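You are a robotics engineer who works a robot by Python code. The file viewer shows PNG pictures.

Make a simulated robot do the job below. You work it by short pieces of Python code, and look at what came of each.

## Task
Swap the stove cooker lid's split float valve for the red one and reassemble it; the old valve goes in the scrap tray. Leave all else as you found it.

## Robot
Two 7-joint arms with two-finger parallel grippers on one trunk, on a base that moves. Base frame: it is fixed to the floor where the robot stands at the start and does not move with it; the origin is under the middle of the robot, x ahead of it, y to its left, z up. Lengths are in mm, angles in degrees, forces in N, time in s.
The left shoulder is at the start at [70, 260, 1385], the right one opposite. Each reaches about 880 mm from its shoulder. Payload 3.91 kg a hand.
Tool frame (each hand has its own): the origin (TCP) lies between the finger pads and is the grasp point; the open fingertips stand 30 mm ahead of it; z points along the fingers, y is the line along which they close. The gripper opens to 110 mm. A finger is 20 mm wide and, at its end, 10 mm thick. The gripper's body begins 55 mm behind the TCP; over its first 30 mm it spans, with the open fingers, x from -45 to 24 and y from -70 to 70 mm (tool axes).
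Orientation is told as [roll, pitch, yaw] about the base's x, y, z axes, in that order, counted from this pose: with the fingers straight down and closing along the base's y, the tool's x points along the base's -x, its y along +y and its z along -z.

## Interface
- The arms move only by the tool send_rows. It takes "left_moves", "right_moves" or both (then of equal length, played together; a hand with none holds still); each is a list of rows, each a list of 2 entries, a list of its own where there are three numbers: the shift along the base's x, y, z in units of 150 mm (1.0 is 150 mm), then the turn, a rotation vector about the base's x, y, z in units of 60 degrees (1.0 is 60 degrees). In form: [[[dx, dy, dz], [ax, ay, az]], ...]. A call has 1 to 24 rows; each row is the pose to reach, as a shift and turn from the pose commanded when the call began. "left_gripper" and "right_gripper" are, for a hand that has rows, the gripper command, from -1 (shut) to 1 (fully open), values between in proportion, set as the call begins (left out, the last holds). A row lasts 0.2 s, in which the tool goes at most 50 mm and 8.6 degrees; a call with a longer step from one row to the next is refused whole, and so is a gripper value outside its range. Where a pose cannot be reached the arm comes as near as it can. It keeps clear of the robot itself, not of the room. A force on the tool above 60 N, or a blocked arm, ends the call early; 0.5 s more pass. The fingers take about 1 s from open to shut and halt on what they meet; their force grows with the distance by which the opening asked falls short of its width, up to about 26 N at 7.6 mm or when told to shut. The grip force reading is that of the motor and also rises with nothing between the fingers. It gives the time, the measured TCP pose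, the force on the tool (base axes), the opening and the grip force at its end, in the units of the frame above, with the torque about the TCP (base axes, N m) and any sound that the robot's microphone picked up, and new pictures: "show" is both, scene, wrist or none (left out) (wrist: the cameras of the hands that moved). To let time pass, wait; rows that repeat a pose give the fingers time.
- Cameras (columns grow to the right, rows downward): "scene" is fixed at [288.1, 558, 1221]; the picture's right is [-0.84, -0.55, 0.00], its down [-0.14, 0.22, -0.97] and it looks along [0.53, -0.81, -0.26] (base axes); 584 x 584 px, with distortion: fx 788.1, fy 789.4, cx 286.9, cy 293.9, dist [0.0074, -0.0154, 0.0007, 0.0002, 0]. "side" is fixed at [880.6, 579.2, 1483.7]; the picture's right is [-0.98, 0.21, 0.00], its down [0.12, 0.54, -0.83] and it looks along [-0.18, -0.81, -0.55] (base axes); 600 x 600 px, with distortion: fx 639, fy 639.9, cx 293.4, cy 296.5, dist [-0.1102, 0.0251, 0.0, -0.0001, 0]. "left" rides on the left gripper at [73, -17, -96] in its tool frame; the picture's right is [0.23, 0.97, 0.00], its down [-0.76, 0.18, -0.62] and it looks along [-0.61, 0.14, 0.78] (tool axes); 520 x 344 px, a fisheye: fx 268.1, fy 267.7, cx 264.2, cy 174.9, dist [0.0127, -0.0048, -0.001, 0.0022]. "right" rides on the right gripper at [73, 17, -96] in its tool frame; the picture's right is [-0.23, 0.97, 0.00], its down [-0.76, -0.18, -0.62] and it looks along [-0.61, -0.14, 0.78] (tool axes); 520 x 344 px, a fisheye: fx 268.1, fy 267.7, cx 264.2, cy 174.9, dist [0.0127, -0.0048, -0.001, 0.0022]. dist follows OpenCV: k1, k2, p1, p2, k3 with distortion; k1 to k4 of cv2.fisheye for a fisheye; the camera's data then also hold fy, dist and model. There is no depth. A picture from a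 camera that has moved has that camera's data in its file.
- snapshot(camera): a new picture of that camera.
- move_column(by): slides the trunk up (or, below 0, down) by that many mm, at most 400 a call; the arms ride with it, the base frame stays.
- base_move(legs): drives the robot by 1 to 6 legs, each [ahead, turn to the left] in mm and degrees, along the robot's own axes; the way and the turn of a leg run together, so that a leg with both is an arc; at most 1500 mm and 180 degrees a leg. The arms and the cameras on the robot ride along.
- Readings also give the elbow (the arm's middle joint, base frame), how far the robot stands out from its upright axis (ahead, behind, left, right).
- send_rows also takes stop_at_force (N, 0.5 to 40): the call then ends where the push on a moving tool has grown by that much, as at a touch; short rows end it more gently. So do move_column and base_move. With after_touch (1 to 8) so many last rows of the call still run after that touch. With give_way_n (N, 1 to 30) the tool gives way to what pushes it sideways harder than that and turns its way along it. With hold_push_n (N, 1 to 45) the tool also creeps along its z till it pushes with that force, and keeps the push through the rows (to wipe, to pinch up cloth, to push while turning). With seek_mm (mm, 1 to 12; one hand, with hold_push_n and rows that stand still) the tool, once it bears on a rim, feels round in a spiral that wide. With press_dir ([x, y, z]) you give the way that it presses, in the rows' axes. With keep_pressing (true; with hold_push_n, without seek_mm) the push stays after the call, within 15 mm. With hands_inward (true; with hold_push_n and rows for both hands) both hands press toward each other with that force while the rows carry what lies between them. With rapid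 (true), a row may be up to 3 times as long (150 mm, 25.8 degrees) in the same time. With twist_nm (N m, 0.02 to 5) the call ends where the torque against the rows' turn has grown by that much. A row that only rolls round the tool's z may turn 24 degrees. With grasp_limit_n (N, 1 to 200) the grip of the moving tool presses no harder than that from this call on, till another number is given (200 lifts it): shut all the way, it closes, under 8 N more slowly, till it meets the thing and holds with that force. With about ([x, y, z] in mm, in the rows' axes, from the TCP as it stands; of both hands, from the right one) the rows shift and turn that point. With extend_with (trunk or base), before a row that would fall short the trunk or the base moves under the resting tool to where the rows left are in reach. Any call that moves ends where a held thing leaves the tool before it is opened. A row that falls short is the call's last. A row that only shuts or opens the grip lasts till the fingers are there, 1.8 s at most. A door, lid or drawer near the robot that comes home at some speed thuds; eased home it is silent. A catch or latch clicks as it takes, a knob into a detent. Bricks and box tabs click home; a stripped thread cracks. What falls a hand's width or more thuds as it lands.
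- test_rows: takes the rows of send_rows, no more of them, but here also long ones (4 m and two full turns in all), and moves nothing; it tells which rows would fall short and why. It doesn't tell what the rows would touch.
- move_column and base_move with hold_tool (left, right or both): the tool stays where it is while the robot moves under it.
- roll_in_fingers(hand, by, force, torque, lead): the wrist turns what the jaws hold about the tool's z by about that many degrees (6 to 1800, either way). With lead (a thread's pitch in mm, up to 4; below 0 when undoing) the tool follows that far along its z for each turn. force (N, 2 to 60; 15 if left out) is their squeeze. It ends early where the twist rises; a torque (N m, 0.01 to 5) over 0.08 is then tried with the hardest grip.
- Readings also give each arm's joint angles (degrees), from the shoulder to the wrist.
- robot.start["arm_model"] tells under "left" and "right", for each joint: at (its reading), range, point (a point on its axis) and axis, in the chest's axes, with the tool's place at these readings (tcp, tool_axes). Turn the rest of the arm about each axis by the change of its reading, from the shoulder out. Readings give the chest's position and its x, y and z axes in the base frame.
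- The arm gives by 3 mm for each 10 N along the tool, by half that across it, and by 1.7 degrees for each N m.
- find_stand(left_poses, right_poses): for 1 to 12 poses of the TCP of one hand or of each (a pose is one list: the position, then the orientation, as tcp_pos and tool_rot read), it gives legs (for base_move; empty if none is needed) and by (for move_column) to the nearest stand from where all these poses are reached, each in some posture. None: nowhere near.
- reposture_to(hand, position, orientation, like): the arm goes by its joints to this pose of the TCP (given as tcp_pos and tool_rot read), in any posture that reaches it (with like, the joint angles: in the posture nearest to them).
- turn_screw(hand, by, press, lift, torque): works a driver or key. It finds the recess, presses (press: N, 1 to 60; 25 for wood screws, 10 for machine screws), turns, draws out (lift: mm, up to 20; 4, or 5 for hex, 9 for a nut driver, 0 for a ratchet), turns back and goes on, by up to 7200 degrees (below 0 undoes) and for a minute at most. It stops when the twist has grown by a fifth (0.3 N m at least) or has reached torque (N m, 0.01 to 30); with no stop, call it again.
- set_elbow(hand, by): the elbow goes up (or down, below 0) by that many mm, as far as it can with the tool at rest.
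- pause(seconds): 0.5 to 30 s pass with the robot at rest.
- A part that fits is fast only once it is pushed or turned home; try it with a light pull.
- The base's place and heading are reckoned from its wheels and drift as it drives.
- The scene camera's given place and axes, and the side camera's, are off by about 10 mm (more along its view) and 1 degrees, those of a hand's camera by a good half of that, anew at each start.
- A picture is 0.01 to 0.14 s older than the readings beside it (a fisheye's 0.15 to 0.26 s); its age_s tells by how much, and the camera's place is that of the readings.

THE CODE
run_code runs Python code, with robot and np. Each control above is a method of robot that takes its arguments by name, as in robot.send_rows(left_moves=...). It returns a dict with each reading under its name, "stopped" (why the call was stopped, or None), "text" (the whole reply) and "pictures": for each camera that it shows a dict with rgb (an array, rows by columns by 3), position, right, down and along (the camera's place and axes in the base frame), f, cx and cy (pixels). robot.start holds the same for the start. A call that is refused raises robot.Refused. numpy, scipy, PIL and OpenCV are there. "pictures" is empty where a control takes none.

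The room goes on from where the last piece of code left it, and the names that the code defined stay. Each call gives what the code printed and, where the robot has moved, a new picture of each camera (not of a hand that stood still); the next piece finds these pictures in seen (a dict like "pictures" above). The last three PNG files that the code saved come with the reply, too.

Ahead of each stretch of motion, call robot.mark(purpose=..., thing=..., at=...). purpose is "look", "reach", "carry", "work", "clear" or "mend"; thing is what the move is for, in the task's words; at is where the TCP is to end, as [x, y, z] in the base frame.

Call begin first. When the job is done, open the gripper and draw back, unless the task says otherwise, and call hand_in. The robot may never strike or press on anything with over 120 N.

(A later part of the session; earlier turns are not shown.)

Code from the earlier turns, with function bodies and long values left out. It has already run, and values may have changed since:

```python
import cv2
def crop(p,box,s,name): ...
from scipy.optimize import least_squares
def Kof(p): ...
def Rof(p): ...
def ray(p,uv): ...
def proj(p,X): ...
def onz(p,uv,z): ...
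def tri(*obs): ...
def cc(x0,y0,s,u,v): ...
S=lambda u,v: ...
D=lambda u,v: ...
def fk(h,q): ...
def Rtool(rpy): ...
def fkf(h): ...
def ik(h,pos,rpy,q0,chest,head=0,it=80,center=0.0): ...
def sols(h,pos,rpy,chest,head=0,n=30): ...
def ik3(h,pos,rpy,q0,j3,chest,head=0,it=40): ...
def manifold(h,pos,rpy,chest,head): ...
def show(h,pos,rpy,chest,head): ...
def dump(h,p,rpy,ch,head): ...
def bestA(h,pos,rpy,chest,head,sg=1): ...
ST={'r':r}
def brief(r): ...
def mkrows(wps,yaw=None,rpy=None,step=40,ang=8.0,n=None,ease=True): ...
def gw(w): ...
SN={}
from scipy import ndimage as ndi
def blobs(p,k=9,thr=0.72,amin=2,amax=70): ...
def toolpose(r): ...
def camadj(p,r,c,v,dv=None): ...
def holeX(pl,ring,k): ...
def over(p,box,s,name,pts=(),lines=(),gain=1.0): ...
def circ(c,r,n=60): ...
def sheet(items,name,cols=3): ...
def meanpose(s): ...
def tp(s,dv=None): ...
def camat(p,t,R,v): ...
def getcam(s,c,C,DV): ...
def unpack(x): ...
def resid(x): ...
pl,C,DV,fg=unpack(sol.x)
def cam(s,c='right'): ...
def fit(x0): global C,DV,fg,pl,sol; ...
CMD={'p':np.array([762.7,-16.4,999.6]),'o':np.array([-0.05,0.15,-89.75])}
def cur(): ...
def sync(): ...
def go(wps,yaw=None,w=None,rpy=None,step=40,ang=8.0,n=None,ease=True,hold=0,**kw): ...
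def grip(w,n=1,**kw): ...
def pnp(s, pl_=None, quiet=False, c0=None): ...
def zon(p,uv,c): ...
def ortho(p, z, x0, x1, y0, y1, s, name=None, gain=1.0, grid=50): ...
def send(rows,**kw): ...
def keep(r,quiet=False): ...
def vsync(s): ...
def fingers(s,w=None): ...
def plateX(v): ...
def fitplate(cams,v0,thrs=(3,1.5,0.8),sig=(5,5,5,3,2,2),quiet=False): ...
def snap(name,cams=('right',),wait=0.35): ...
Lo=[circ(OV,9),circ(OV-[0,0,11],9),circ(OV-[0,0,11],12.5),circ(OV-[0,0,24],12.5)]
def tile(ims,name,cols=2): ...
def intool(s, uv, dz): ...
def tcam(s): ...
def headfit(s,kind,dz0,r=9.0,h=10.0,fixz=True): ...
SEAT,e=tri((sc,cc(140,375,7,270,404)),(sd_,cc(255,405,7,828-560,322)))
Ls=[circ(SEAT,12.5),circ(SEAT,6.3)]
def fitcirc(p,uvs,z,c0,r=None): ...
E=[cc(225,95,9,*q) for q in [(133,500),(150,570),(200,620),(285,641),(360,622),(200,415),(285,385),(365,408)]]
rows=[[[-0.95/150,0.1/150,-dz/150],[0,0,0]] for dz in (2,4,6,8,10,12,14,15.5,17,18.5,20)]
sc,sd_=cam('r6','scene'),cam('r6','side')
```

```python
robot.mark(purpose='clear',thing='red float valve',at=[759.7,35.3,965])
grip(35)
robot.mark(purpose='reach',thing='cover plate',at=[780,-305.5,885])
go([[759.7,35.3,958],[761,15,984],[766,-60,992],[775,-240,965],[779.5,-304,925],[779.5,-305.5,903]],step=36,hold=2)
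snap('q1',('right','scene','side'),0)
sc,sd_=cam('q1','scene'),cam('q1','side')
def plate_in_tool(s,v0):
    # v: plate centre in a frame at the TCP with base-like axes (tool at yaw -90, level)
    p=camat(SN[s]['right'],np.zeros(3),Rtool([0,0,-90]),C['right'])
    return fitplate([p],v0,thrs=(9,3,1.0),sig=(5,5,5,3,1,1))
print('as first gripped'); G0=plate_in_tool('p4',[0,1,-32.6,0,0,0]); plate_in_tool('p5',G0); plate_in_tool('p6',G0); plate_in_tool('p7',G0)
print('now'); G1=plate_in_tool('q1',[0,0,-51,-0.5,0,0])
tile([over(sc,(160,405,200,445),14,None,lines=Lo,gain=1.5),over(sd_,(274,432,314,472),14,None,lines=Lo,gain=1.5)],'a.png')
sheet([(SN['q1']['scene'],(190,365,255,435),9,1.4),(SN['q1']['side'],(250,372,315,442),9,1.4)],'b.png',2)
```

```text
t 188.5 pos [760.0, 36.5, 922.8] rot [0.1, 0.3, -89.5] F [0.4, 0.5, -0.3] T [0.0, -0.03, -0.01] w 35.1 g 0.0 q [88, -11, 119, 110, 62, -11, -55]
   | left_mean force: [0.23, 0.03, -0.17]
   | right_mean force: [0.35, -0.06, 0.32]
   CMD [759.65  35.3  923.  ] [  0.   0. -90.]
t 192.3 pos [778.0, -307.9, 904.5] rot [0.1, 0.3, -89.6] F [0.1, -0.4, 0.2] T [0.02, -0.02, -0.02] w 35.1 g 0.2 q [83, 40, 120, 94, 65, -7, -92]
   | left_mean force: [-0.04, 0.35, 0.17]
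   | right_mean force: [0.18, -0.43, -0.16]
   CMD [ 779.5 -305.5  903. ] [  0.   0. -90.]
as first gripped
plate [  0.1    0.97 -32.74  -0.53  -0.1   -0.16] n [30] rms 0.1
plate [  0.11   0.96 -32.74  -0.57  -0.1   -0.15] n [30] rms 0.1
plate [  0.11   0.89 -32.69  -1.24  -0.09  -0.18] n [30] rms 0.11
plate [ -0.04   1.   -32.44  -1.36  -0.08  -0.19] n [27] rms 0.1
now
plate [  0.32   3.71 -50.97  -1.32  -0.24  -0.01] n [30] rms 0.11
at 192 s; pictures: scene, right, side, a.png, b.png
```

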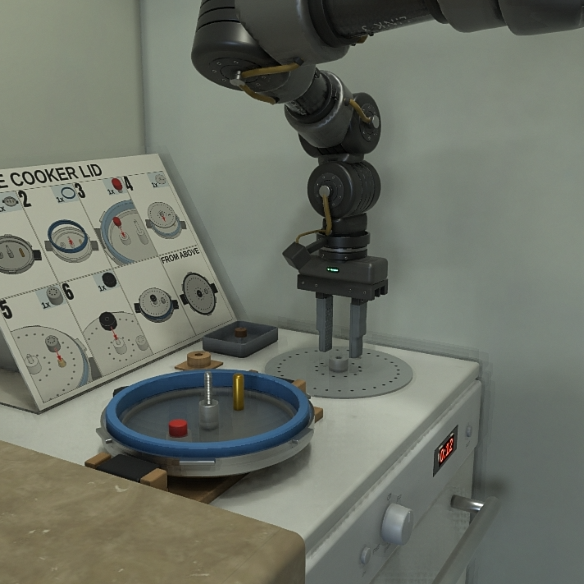

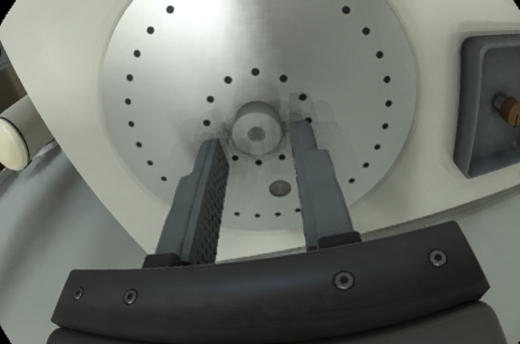

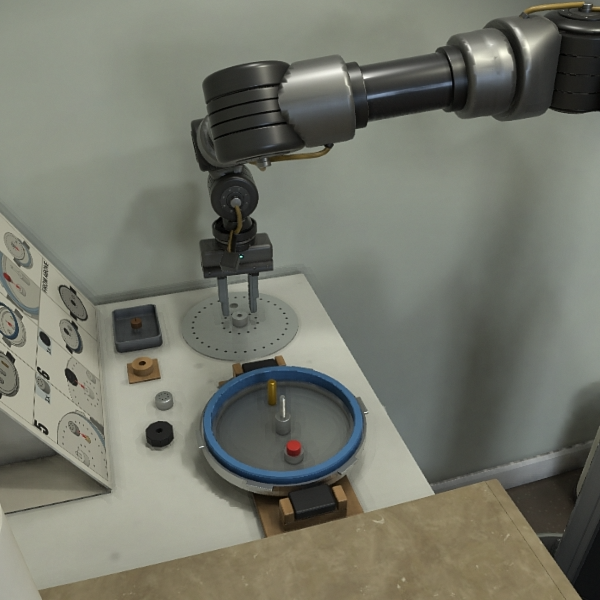

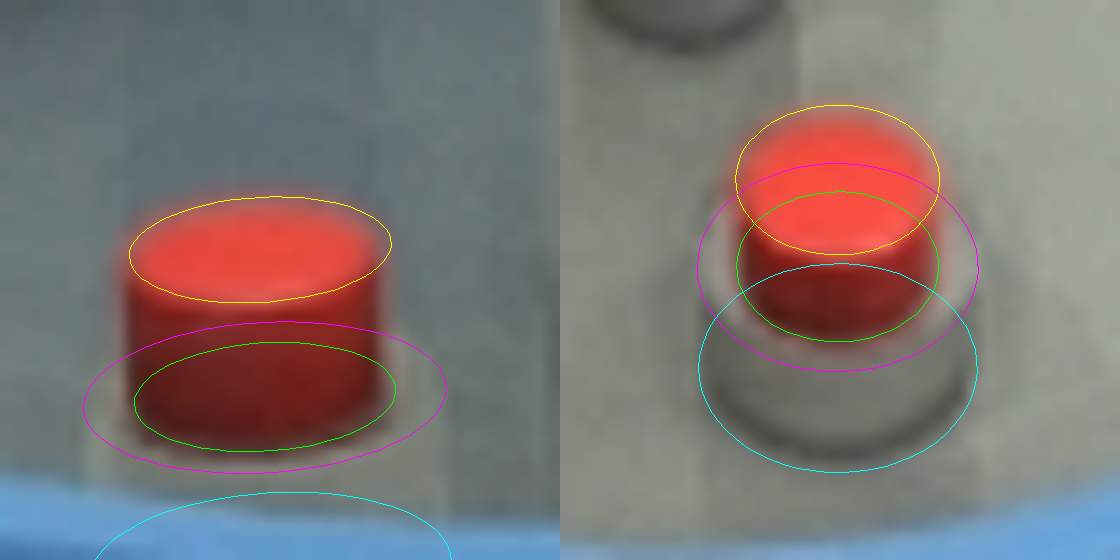

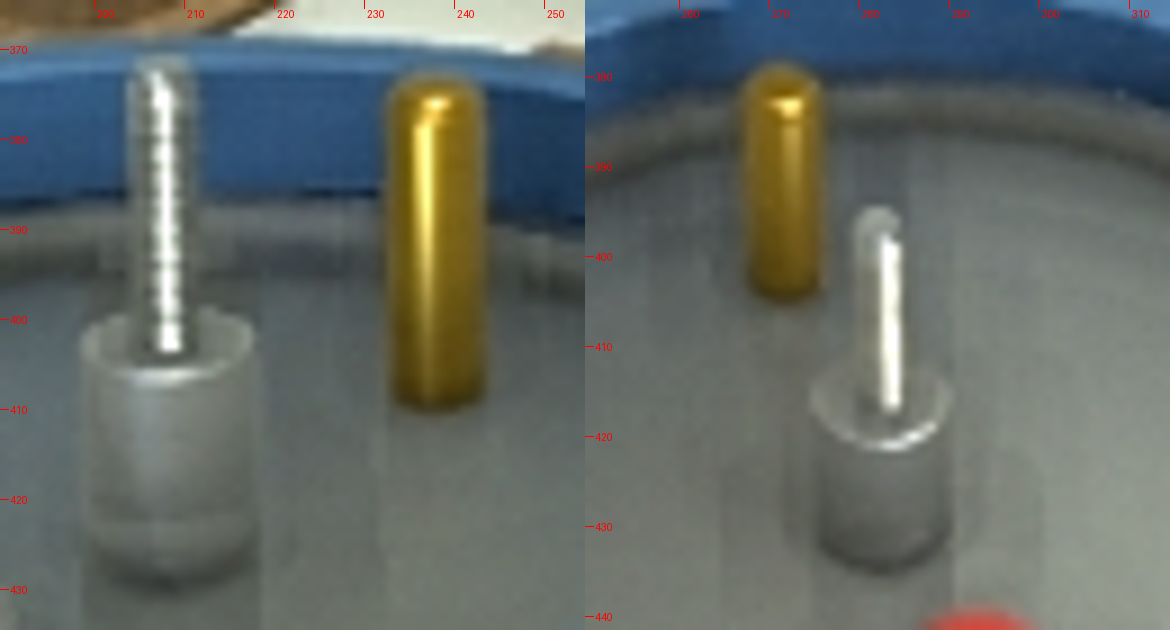

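```python
go([CMD['p']+[0.3,2.6,-18.2]],n=4,w=33,hold=2)
snap('q2',('right',),0)
G2=plate_in_tool('q2',[0,1,-32.8,-1.3,0,0])
```

```text
t 193.6 pos [779.5, -301.9, 886.2] rot [0.1, 0.3, -89.6] F [-0.6, 0.3, 0.0] T [0.01, 0.02, 0.0] w 33.5 g 0.1 q [81, 40, 123, 92, 64, -8, -90]
   | left_mean force: [0.33, -0.25, -0.4]
   | right_mean force: [-0.04, -0.55, -0.72]
   CMD [ 779.8 -302.9  884.8] [  0.   0. -90.]
plate [ -0.04  -1.11 -33.79  -1.26  -0.18  -0.02] n [27] rms 0.1
at 194 s; pictures: scene, right, side
```

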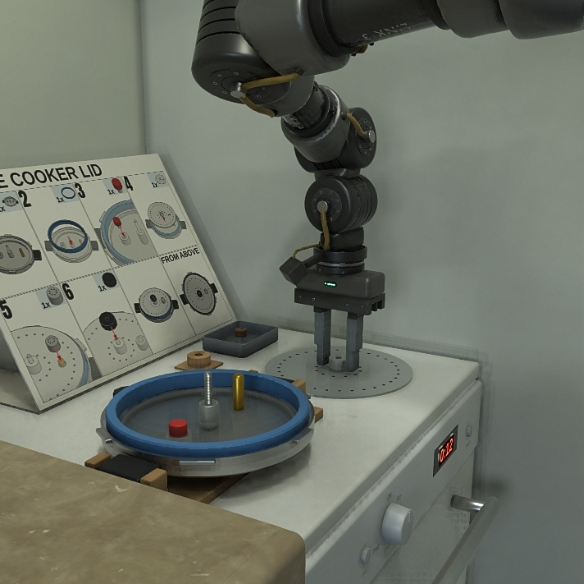

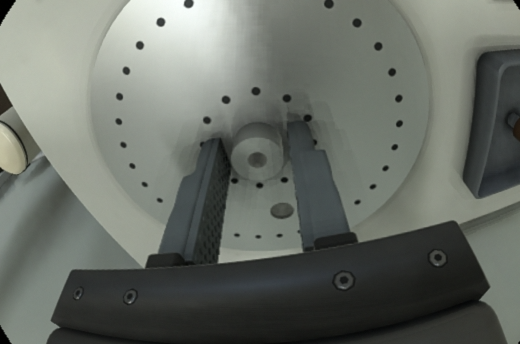

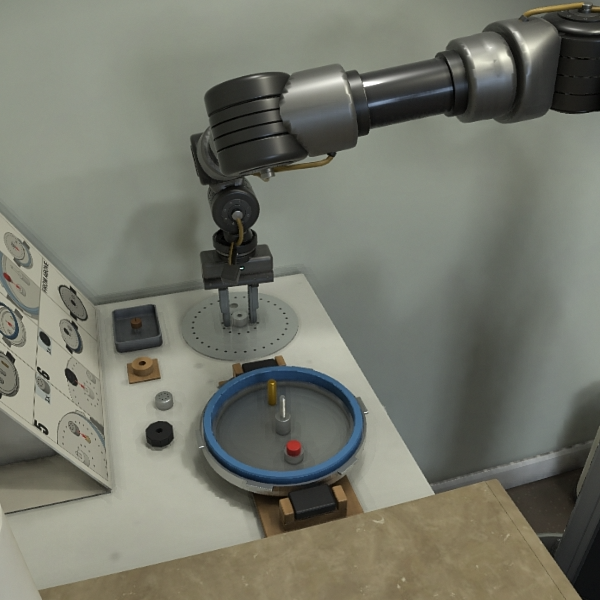

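```python
go([CMD['p']+[0,-1.0,-0.7]],n=1,w=0,hold=4)
snap('q3',('right','scene','side'),0)
G3=plate_in_tool('q3',G2)
p=camat(SN['q1']['right'],np.zeros(3),Rtool([0,0,-90]),C['right'])
g=p['rgb'].astype(float).mean(2)
hc=G1[:3]+np.array([55.3*np.cos(np.radians(-86.2+G1[3])),55.3*np.sin(np.radians(-86.2+G1[3])),0])
over(p,(260,170,300,205),20,'a.png',lines=[circ(hc,7.5)],pts=[hc])
print(hc)
```

```text
t 194.7 pos [779.8, -303.6, 886.3] rot [0.0, 0.3, -89.6] F [-0.6, 0.5, 0.4] T [0.0, -0.06, 0.02] w 24.6 g 25.7 q [81, 40, 123, 92, 64, -8, -90]
   | left_mean force: [0.02, -0.17, 0.02]
   | right_mean force: [-0.36, 0.23, 0.1]
   CMD [ 779.8 -303.9  884.1] [  0.   0. -90.]
plate [  0.09  -1.22 -33.27  -1.33  -0.16  -0.03] n [29] rms 0.11
[  2.714 -51.538 -50.966]
at 195 s; pictures: scene, right, side, a.png
```

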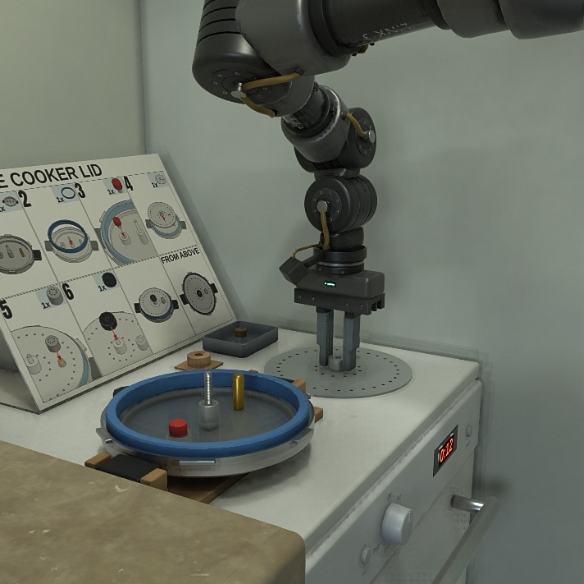

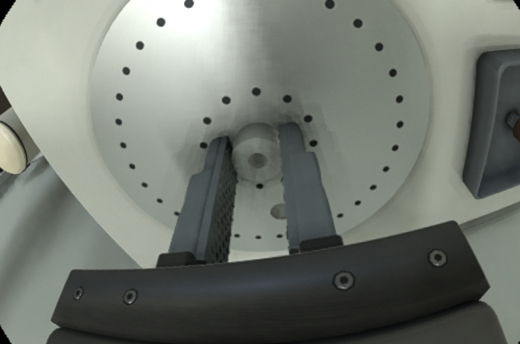

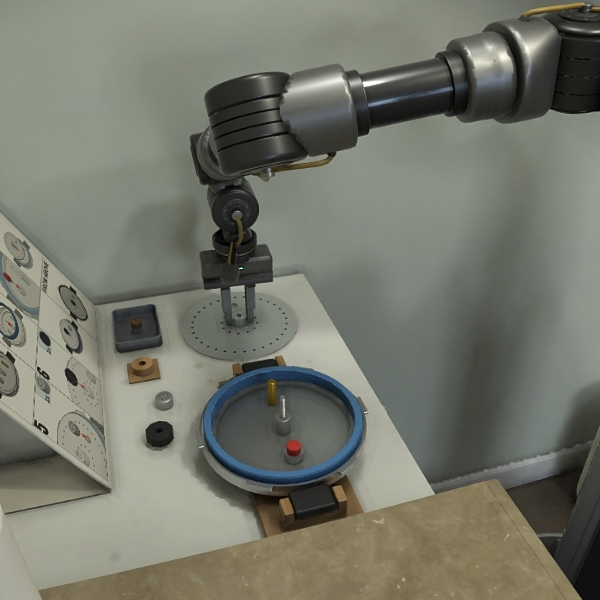

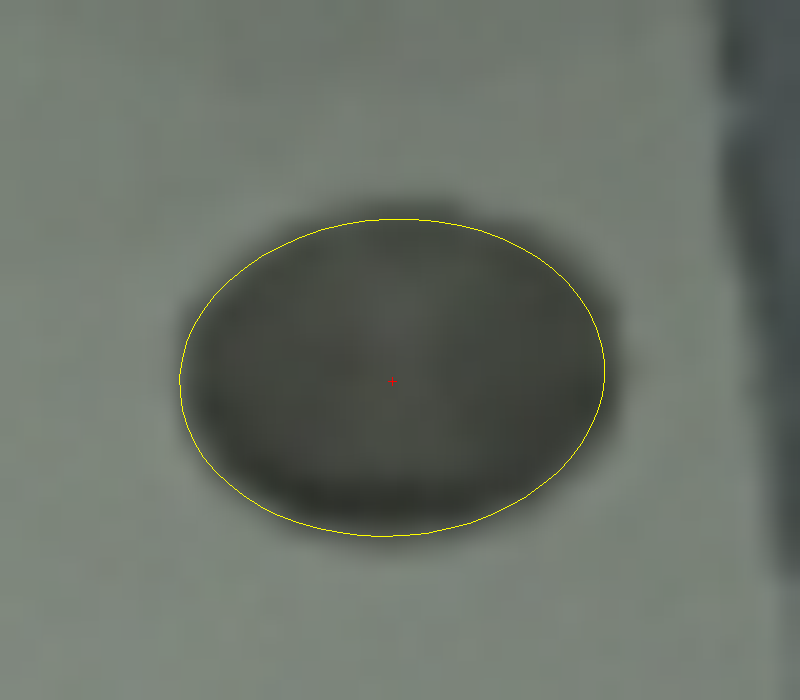

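```python
robot.mark(purpose='carry',thing='cover plate',at=[763.8,-13.5,941.5])
go([[779.8,-303.5,925],[777,-260,975],[768,-120,993],[764,-25,990],[763.8,-13.6,984],[763.8,-13.6,980]],yaw=-89.35,step=28,hold=3)
snap('q4',('right','scene','side'),0)
G4=plate_in_tool('q4',G3)
PQ=fitplate([cam('q4','scene'),cam('q4','side')],[763.9,-14.8,947,-0.3,0,0],thrs=(4,2,1))
crop(SN['q4']['scene'],(80,300,340,500),4,'a.png')
```

```text
t 199.2 pos [764.3, -13.8, 982.3] rot [0.0, 0.1, -89.1] F [-0.3, 0.3, -2.6] T [0.02, 0.0, 0.02] w 24.6 g 25.9 q [96, -5, 115, 119, 66, -6, -70]
   | left_mean force: [0.31, -0.12, 0.07]
   | right_mean force: [0.03, 0.05, -2.68]
   CMD [763.8 -13.6 980. ] [  0.     0.   -89.35]
plate [  0.1   -1.21 -33.29  -1.41  -0.2   -0.01] n [29] rms 0.12
plate [764.03 -16.61 947.59  -0.65  -0.05  -0.04] n [35, 32] rms 0.14
at 199 s; pictures: scene, right, side, a.png
```

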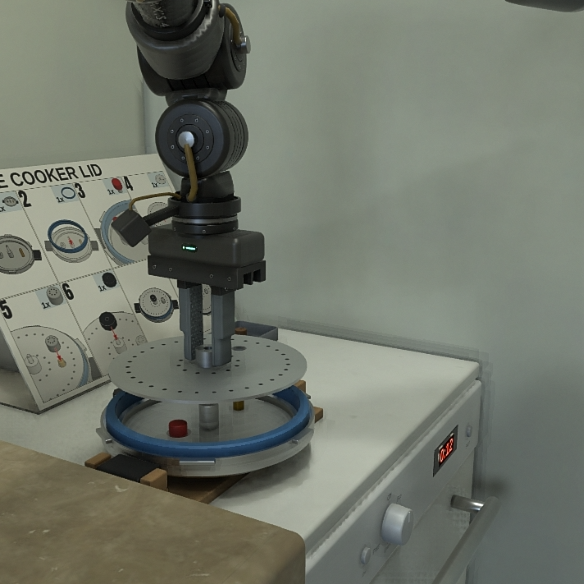

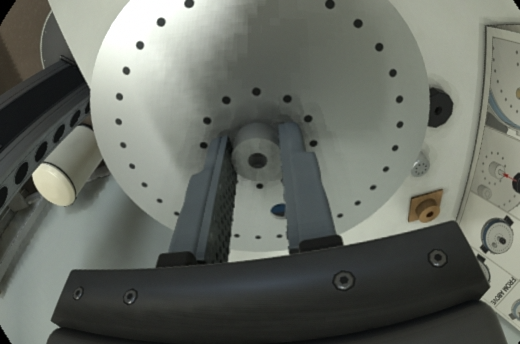

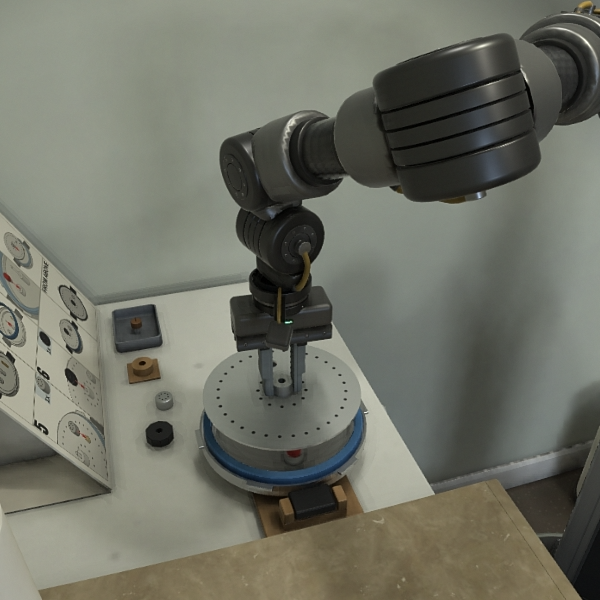

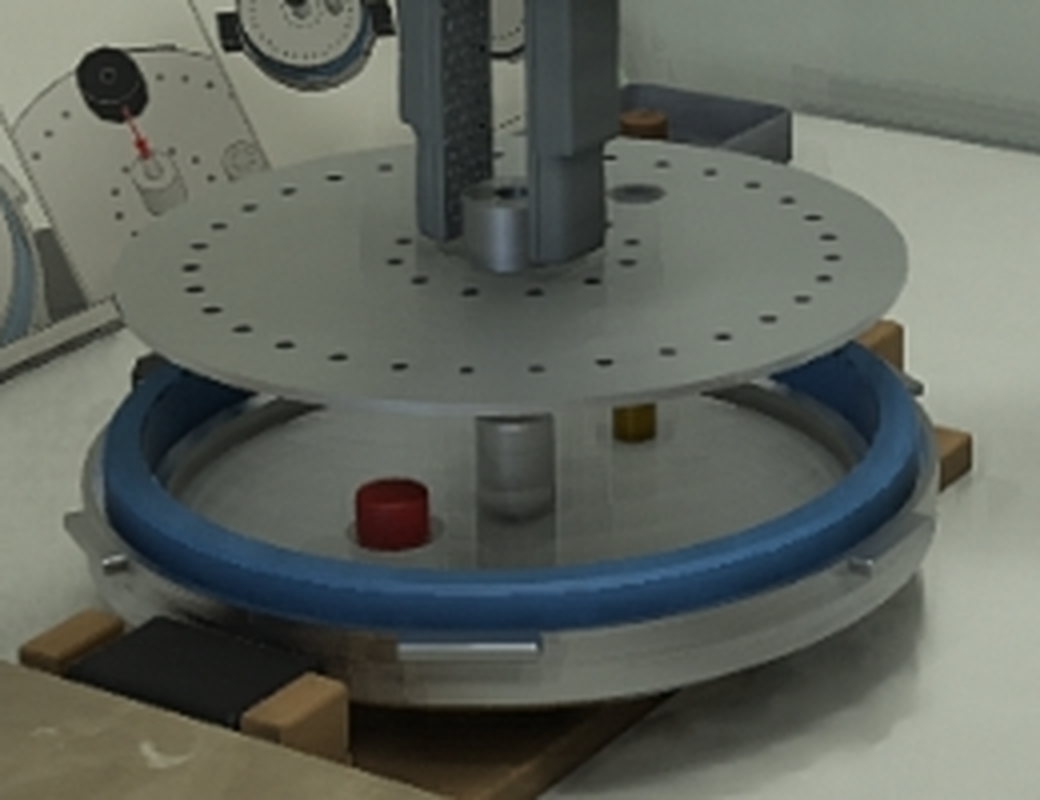

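```python
go([CMD['p']+[-0.2,1.6,-5]],yaw=-89.0,n=2,hold=1)
snap('q5',('scene','side'),0)
PQ=fitplate([cam('q5','scene'),cam('q5','side')],PQ+[-0.2,1.6,-5,0.35,0,0],thrs=(4,2,1))
```

```text
t 199.9 pos [763.3, -12.4, 976.2] rot [-0.1, 0.0, -88.6] F [0.0, 0.2, -2.4] T [0.01, 0.01, 0.0] w 24.6 g 25.8 q [96, -5, 115, 118, 66, -6, -69]
   CMD [763.6 -12.  975. ] [  0.   0. -89.]
plate [763.74 -15.25 942.79  -0.15  -0.05   0.05] n [34, 32] rms 0.12
at 200 s; pictures: scene, right, side
```

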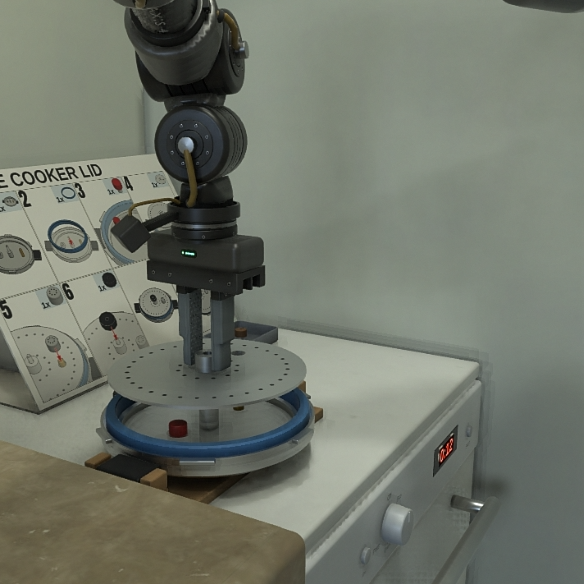

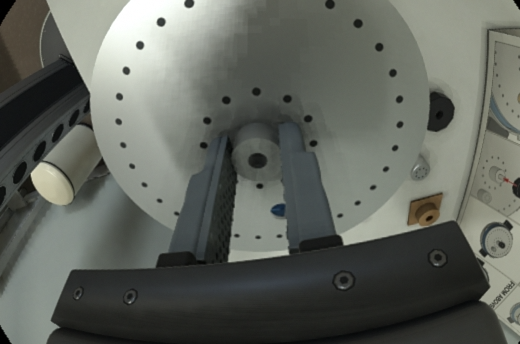

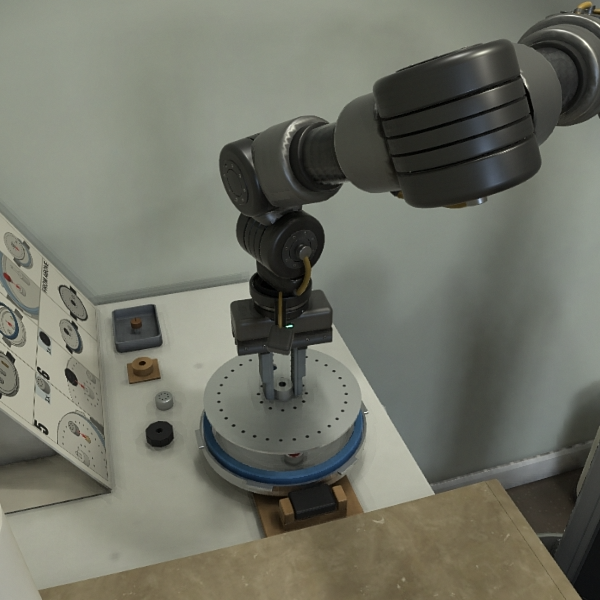

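```python
robot.mark(purpose='work',thing='cover plate (seat it)',at=[763.6,-11.7,941])
rows=[[[0,0.35/150,-dz/150],[0,0,0]] for dz in (2,4,6,9,12,16,20,23,26,29,32,34,36,38)]
send(rows,stop_at_force=7)
snap('q6',('right','scene','side'),0)
PQ=fitplate([cam('q6','scene'),cam('q6','side')],[763.8,-14.8,ST['r']['right_tcp_pos'][2]-33.5,-0.2,0,0],thrs=(4,2,1))
crop(SN['q6']['scene'],(80,320,340,500),4,'a.png')
```

```text
t 203.4 pos [764.0, -13.7, 941.5] rot [-0.1, 0.0, -88.6] F [0.1, 0.1, -2.5] T [0.01, 0.01, 0.03] w 24.5 g 26.2 q [91, -5, 117, 115, 65, -10, -66]
   | stopped in row 14 (right hand): the force on the tool changed by as much as was asked; the commanded pose now lies on the row's line, as far along as the tool got
   CMD [763.6  -11.65 941.5 ] [  0.   0. -89.]
plate [764.53 -15.3  908.61  -0.62   0.03   0.05] n [35, 32] rms 0.15
at 203 s; pictures: scene, right, side, a.png
```

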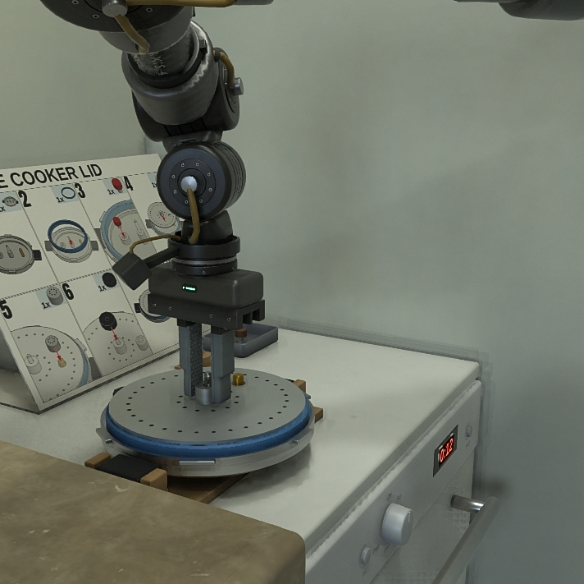

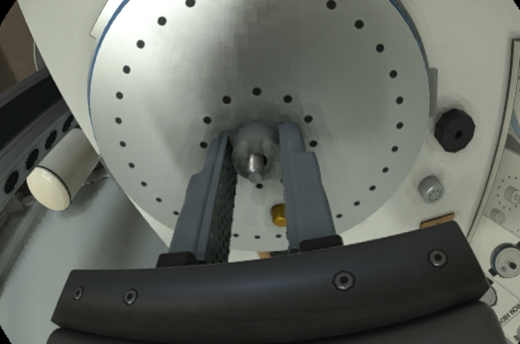

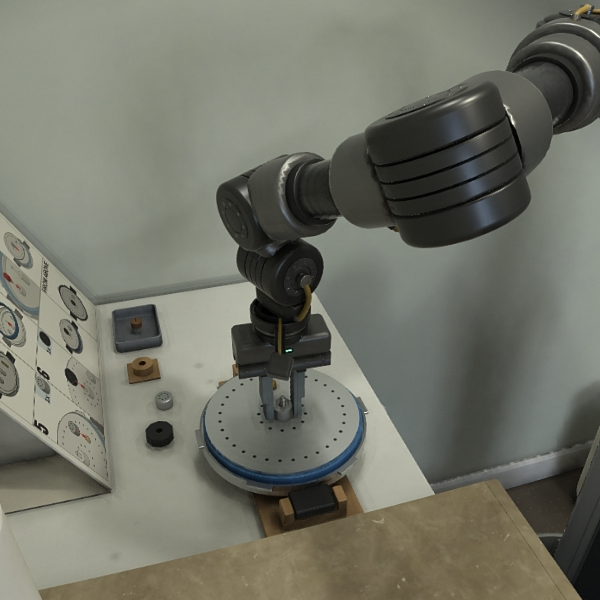

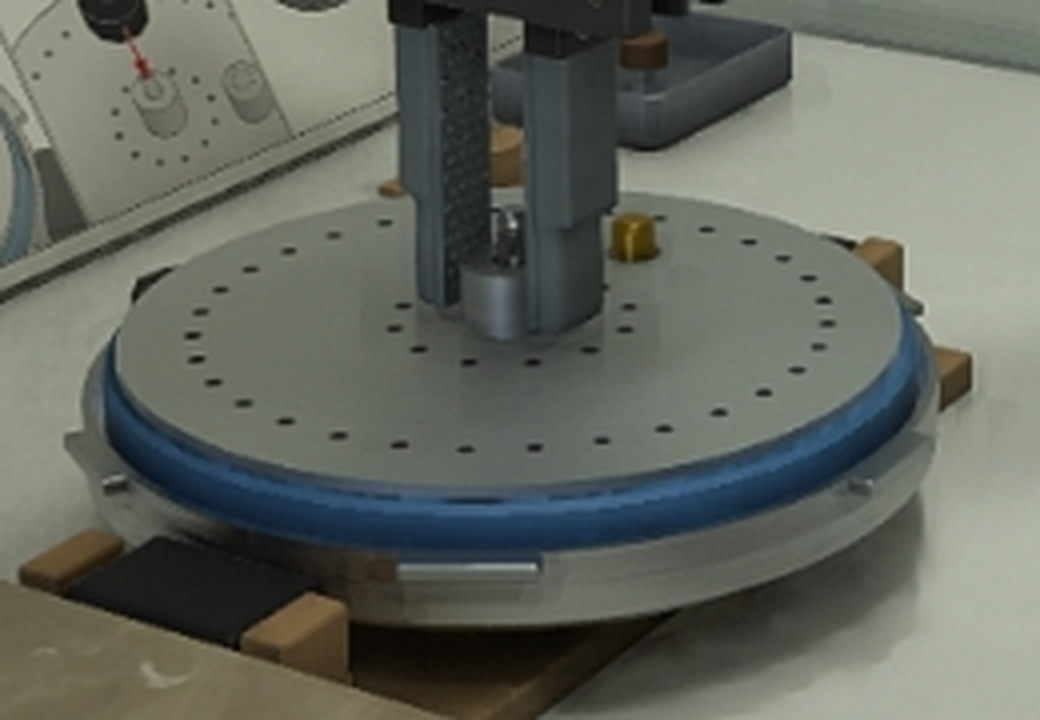

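```python
CMD['p']=np.array([764.4,-14.0,941.9])
go([CMD['p']+[-0.65,0.55,-0.2]],yaw=-88.75,n=1,hold=1)
robot.mark(purpose='clear',thing='cover plate',at=[763.8,-13.5,975])
grip(36)
robot.mark(purpose='reach',thing='vent cap',at=[915,-130,882])
go([[763.8,-13.5,968],[800,-42,985],[880,-105,962],[914.5,-129.5,920],[914.7,-130,902]],yaw=-90.3,step=32,hold=2)
snap('d1',('right','scene','side'),0)
PV2=fitplate([cam('d1','scene'),cam('d1','side')],[763.8,-14.8,908.6,-0.3,0,0])
pl2=pl.copy(); pl2[:3]=PV2[:3]; pl2[5:7]+=PV2[3]
def capfit(s,v0,r=None):
    # the cap's 8 holes: centre in a base-like frame at the TCP
    p=camat(SN[s]['right'],np.zeros(3),Rtool([0,0,-90]),C['right']); uv0=proj(p,v0)
    g=p['rgb'].astype(np.float32).mean(2); gs=cv2.GaussianBlur(g,(0,0),0.8)
    bg=cv2.morphologyEx(gs,cv2.MORPH_CLOSE,cv2.getStructuringElement(cv2.MORPH_ELLIPSE,(7,7))); d=gs/bg
    mn=(d==ndi.minimum_filter(d,5))&(d<0.8); yy,xx=np.nonzero(mn); m=np.hypot(xx-uv0[0],yy-uv0[1])<21; b=[]
    for x,y in zip(xx[m],yy[m]):
        w=np.clip(0.95-d[y-2:y+3,x-2:x+3],0,None); Y,X=np.mgrid[y-2:y+3,x-2:x+3]; b.append([(w*X).sum()/w.sum(),(w*Y).sum()/w.sum(),d[y,x]])
    b=np.array(sorted(b,key=lambda q:q[2]))[:8,:2]
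    def XY(z): return np.array([p['position']+q*(z-p['position'][2])/q[2] for q in ray(p,b)])[:,:2]
    if r is None:
        X=XY(v0[2]); f=least_squares(lambda v:np.linalg.norm(X-v[:2],axis=1)-v[2],[*X.mean(0),6.5]); print(s,len(b),'xy',f.x[:2].round(2),'r',f.x[2].round(3),'res',np.abs(f.fun).max().round(2))
    else:
        f=least_squares(lambda v:np.linalg.norm(XY(v[2])-v[:2],axis=1)-r,v0); print(s,len(b),'xyz',f.x.round(2),'res',np.abs(f.fun).max().round(2))
    return f.x
capfit('c2',[1.6,0.8,-16.9]); capfit('c3',[0,-.7,-16]); capfit('c4',[0,-.7,-16.3]); capfit('c6',[0,-.7,-16.3]); print(tp('d1')[0]); capfit('d1',[0,0,-36.5])
over(tcam('d1'),(215,95,305,185),10,'a.png',gain=1.3)
```

```text
t 203.9 pos [762.4, -11.1, 943.5] rot [-0.1, 0.0, -88.6] F [0.0, 0.3, -2.8] T [-0.01, 0.03, 0.01] w 24.5 g 25.4 q [91, -5, 117, 115, 65, -10, -66]
   CMD [763.75 -13.45 941.7 ] [  0.     0.   -88.75]
t 204.5 pos [762.7, -10.8, 943.4] rot [0.0, 0.0, -88.4] F [0.0, -0.5, -0.8] T [-0.01, -0.03, -0.03] w 35.6 g 0.1 q [91, -5, 117, 115, 65, -10, -67]
   | left_mean force: [-0.1, 0.17, 0.33]
   | right_mean force: [-0.33, 0.09, -0.58]
   CMD [763.75 -13.45 941.7 ] [  0.     0.   -88.75]
t 207.2 pos [915.0, -131.3, 902.3] rot [0.2, 0.0, -89.7] F [0.4, 0.3, 0.3] T [-0.01, 0.0, 0.0] w 35.6 g 0.0 q [86, 23, 119, 73, 63, 4, -56]
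   | left_mean force: [0.52, 0.27, -0.06]
   | right_mean force: [-0.03, -0.09, -0.37]
   CMD [ 914.7 -130.   902. ] [  0.    0.  -90.3]
plate [764.08 -14.3  908.57  -0.54   0.01  -0.  ] n [39, 43] rms 0.06
c2 8 xy [ 1.19 -0.95] r 7.489 res 3.49
c3 8 xy [-0.37 -2.25] r 7.362 res 3.39
c4 8 xy [ 0.02 -0.77] r 6.522 res 0.12
c6 8 xy [ 0.42 -0.47] r 6.567 res 0.09
[ 914.057 -131.618  902.231]
d1 8 xy [0.47 1.76] r 6.576 res 0.12
at 207 s; pictures: scene, right, side, a.png
```

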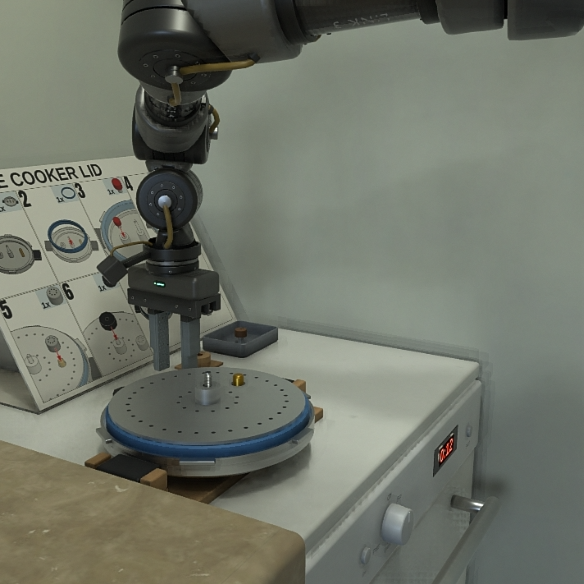

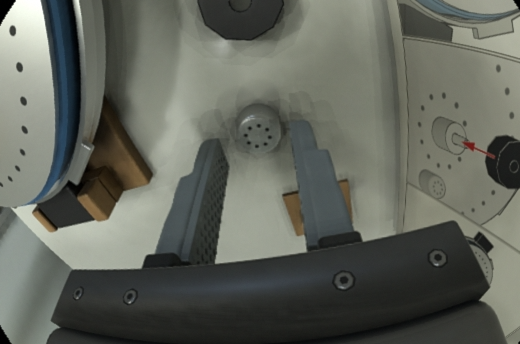

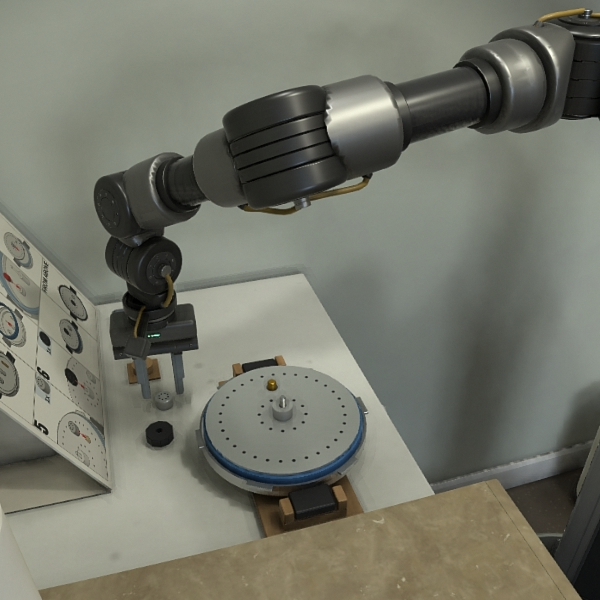

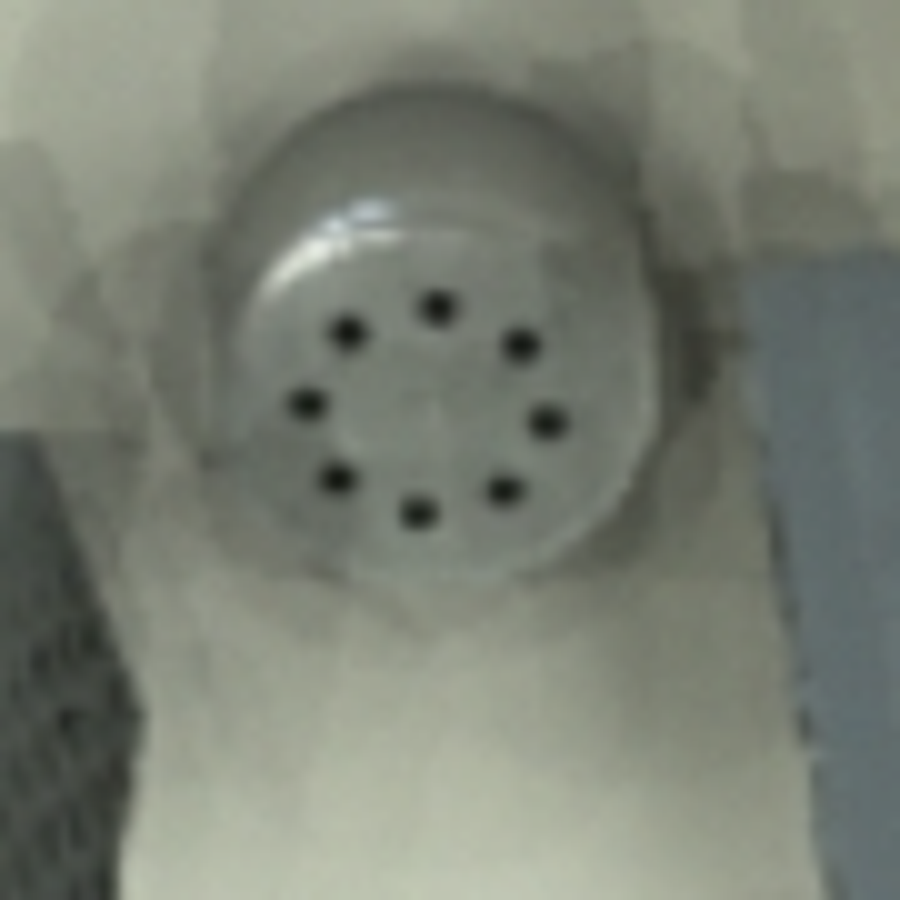

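```python
go([CMD['p']+[0.4,1.2,-20]],n=4,w=32,hold=2)
snap('d2',('right','side'),0)
print(tp('d2')[0]); v=capfit('d2',[0,0,-16.6])
over(cam('d2','side'),(135,365,195,425),12,'a.png',lines=fingers('d2'),gain=1.3)
```

```text
t 208.5 pos [914.4, -128.3, 880.4] rot [0.2, 0.0, -89.7] F [0.0, -1.4, -0.3] T [0.01, 0.0, -0.01] w 31.6 g 0.2 q [83, 23, 121, 70, 61, 3, -54]
   | left_mean force: [-0.19, 0.6, 0.11]
   | right_mean force: [-0.27, 0.36, 0.71]
   CMD [ 915.1 -128.8  882. ] [  0.    0.  -90.3]
[ 914.841 -128.181  881.426]
d2 8 xy [-0.43 -1.97] r 6.577 res 0.07
at 209 s; pictures: scene, right, side, a.png
```

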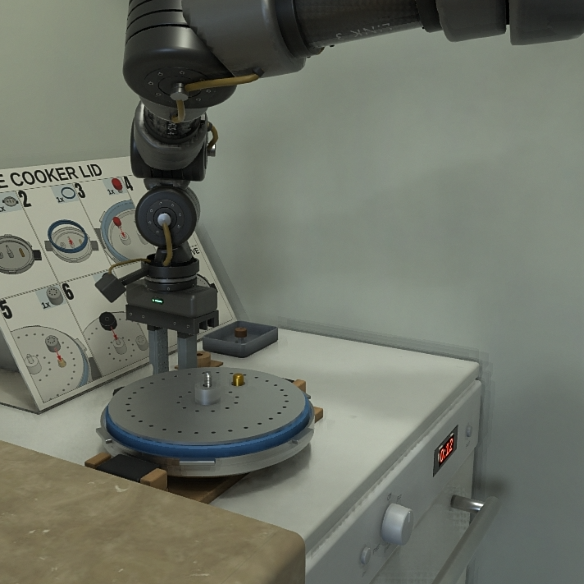

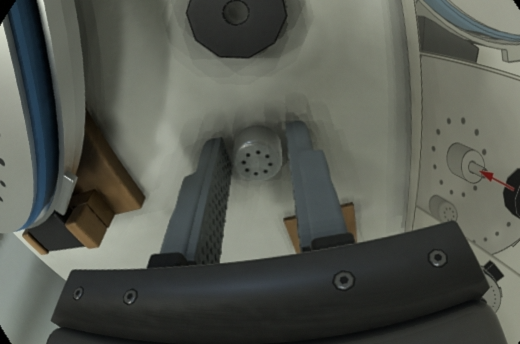

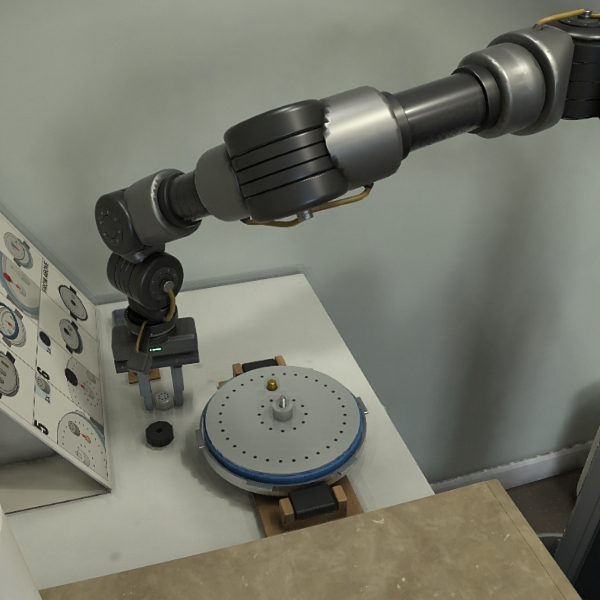

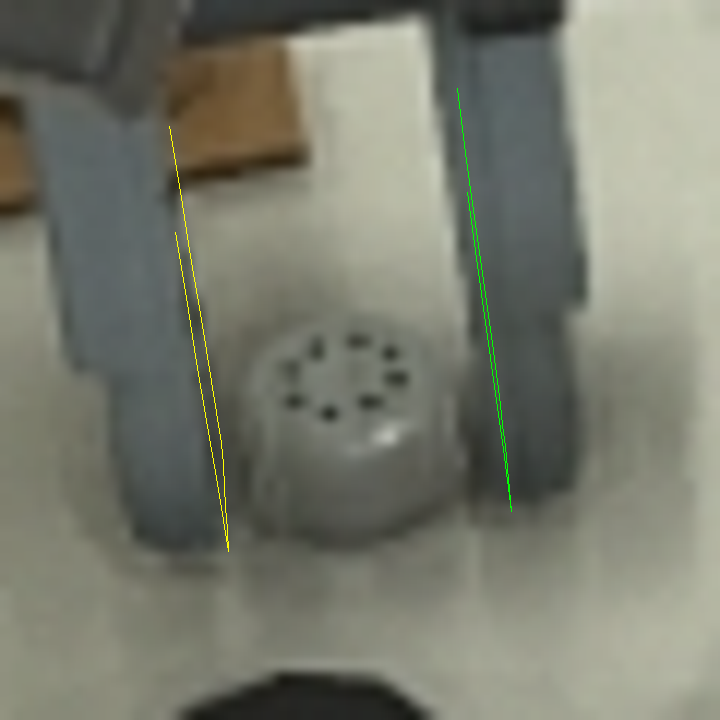

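```python
go([CMD['p']+[-0.2,-1.3,0.5]],n=1,w=0,hold=4)
snap('d3',('right',),0); v=capfit('d3',[0,0,-16.8])
robot.mark(purpose='carry',thing='vent cap',at=[767.6,-69.8,955])
go([[914.5,-129.5,925],[880,-115,965],[800,-83,973],[769,-70.5,963],[767.6,-69.8,956]],step=26,hold=3)
snap('d4',('right','scene','side'),0)
t=pnp('d4',pl2); v=capfit('d4',[0,0,-16.8])
sc,sd_=cam('d4','scene'),cam('d4','side')
tile([over(sc,(213,345,263,395),11,None,gain=1.5,lines=[circ([767.6,-70.2,916.7],4),circ([767.6,-70.2,908.6],6)]),over(sd_,(247,350,297,400),11,None,gain=1.5,lines=[circ([767.6,-70.2,916.7],4),circ([767.6,-70.2,908.6],6)])],'a.png')
```

```text
t 209.6 pos [914.8, -130.2, 882.9] rot [0.2, 0.0, -89.7] F [0.0, -1.0, 0.9] T [0.01, 0.05, -0.01] w 23.7 g 26.5 q [83, 23, 121, 70, 62, 3, -54]
   | left_mean force: [-0.01, 0.08, 0.18]
   | right_mean force: [-0.24, 0.44, -0.06]
   CMD [ 914.9 -130.1  882.5] [  0.    0.  -90.3]
d3 8 xy [ 0.07 -1.3 ] r 6.572 res 0.06
t 212.7 pos [765.9, -69.2, 957.7] rot [0.2, 0.0, -89.7] F [-0.3, 0.1, 0.5] T [-0.02, 0.01, 0.03] w 23.7 g 26.0 q [91, 2, 114, 117, 68, -10, -75]
   | left_mean force: [0.13, -0.13, -0.08]
   | right_mean force: [-0.15, -0.26, -0.21]
   CMD [767.6 -69.8 956. ] [  0.    0.  -90.3]
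d4 n 22 rms 0.07 tcp [766.4  -70.3  956.53] [  0.16  -0.   -89.86]
d4 8 xy [ 0.07 -1.3 ] r 6.575 res 0.06
at 213 s; pictures: scene, right, side, a.png
```

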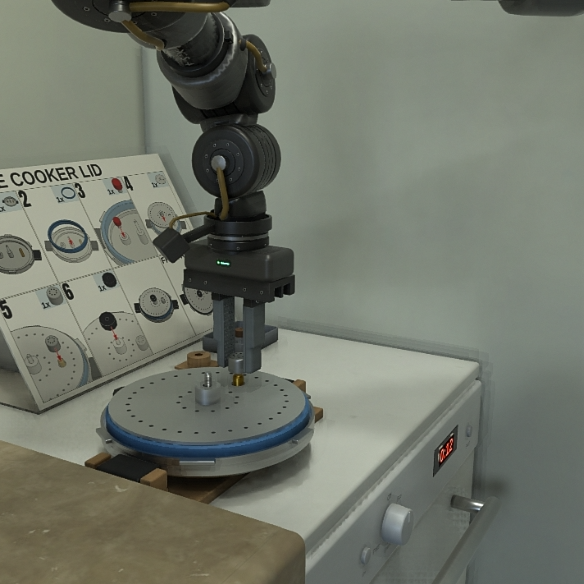

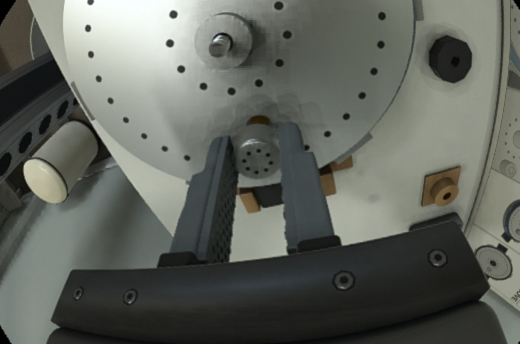

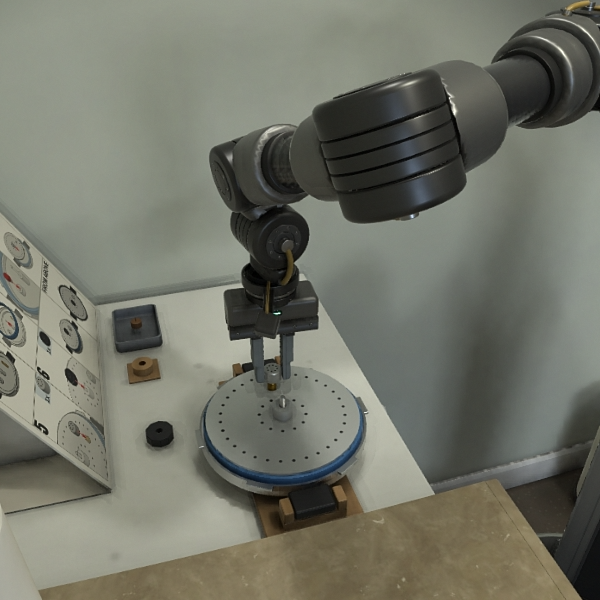

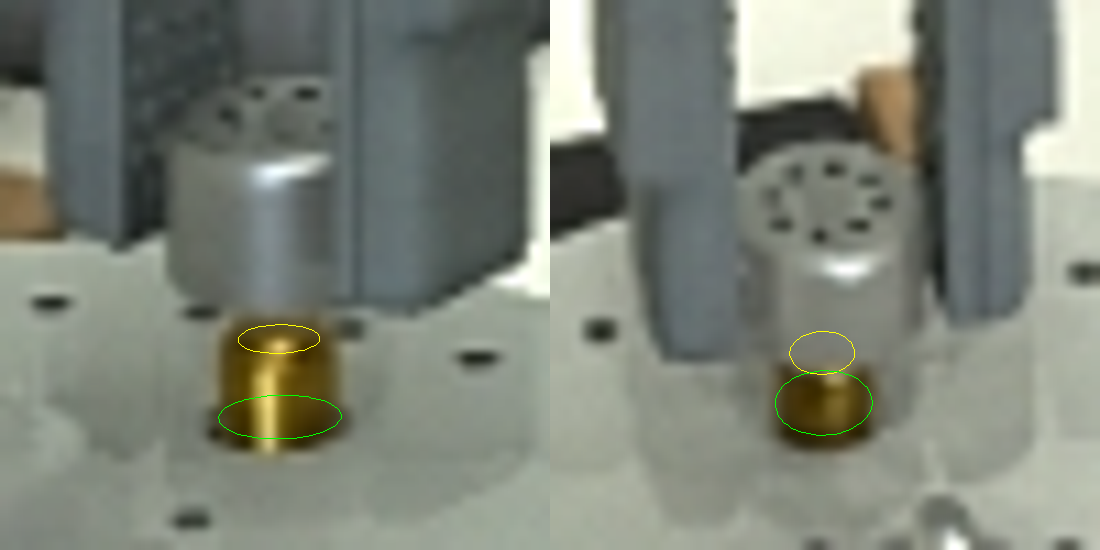

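```python
print('cap',tri((sc,cc(213,345,11,281,112)),(sd_,cc(247,350,11,826-550,202))))
print('cap hand',t+v[:3]*[1,1,0]+[0,0,-16.8], 'side ray',tri((cam('d4'),proj(camat(SN['d4']['right'],np.zeros(3),Rtool([0,0,-90]),C['right']),[v[0],v[1],-16.8])),(sc,cc(213,345,11,281,112)),(sd_,cc(247,350,11,826-550,202))))
s1,s2=cam('d1','scene'),cam('d1','side')
Lp_=[circ([767.5,-70.1,917.5],4),circ([767.5,-70.1,915.5],5.7),circ([767.5,-70.1,908.6],5.7)]
Lq_=[circ([763.85,-14.7,937.8],2.8),circ([763.85,-14.7,936],4),circ([763.85,-14.7,924.6],4)]
tile([over(s1,(225,365,251,391),21,None,gain=1.3,lines=Lp_),over(s2,(258,371,284,397),21,None,gain=1.3,lines=Lp_),over(s1,(195,367,221,393),21,None,gain=1.3,lines=Lq_),over(s2,(269,390,295,416),21,None,gain=1.3,lines=Lq_)],'a.png')
```

```text
cap (array([766.7, -69.9, 940.5]), [0.2, 0.2])
cap hand [766.473 -71.599 939.731] side ray (array([766.8, -70.5, 940.4]), [0.5, 0.4, 0.2])
at 213 s; pictures: a.png
```

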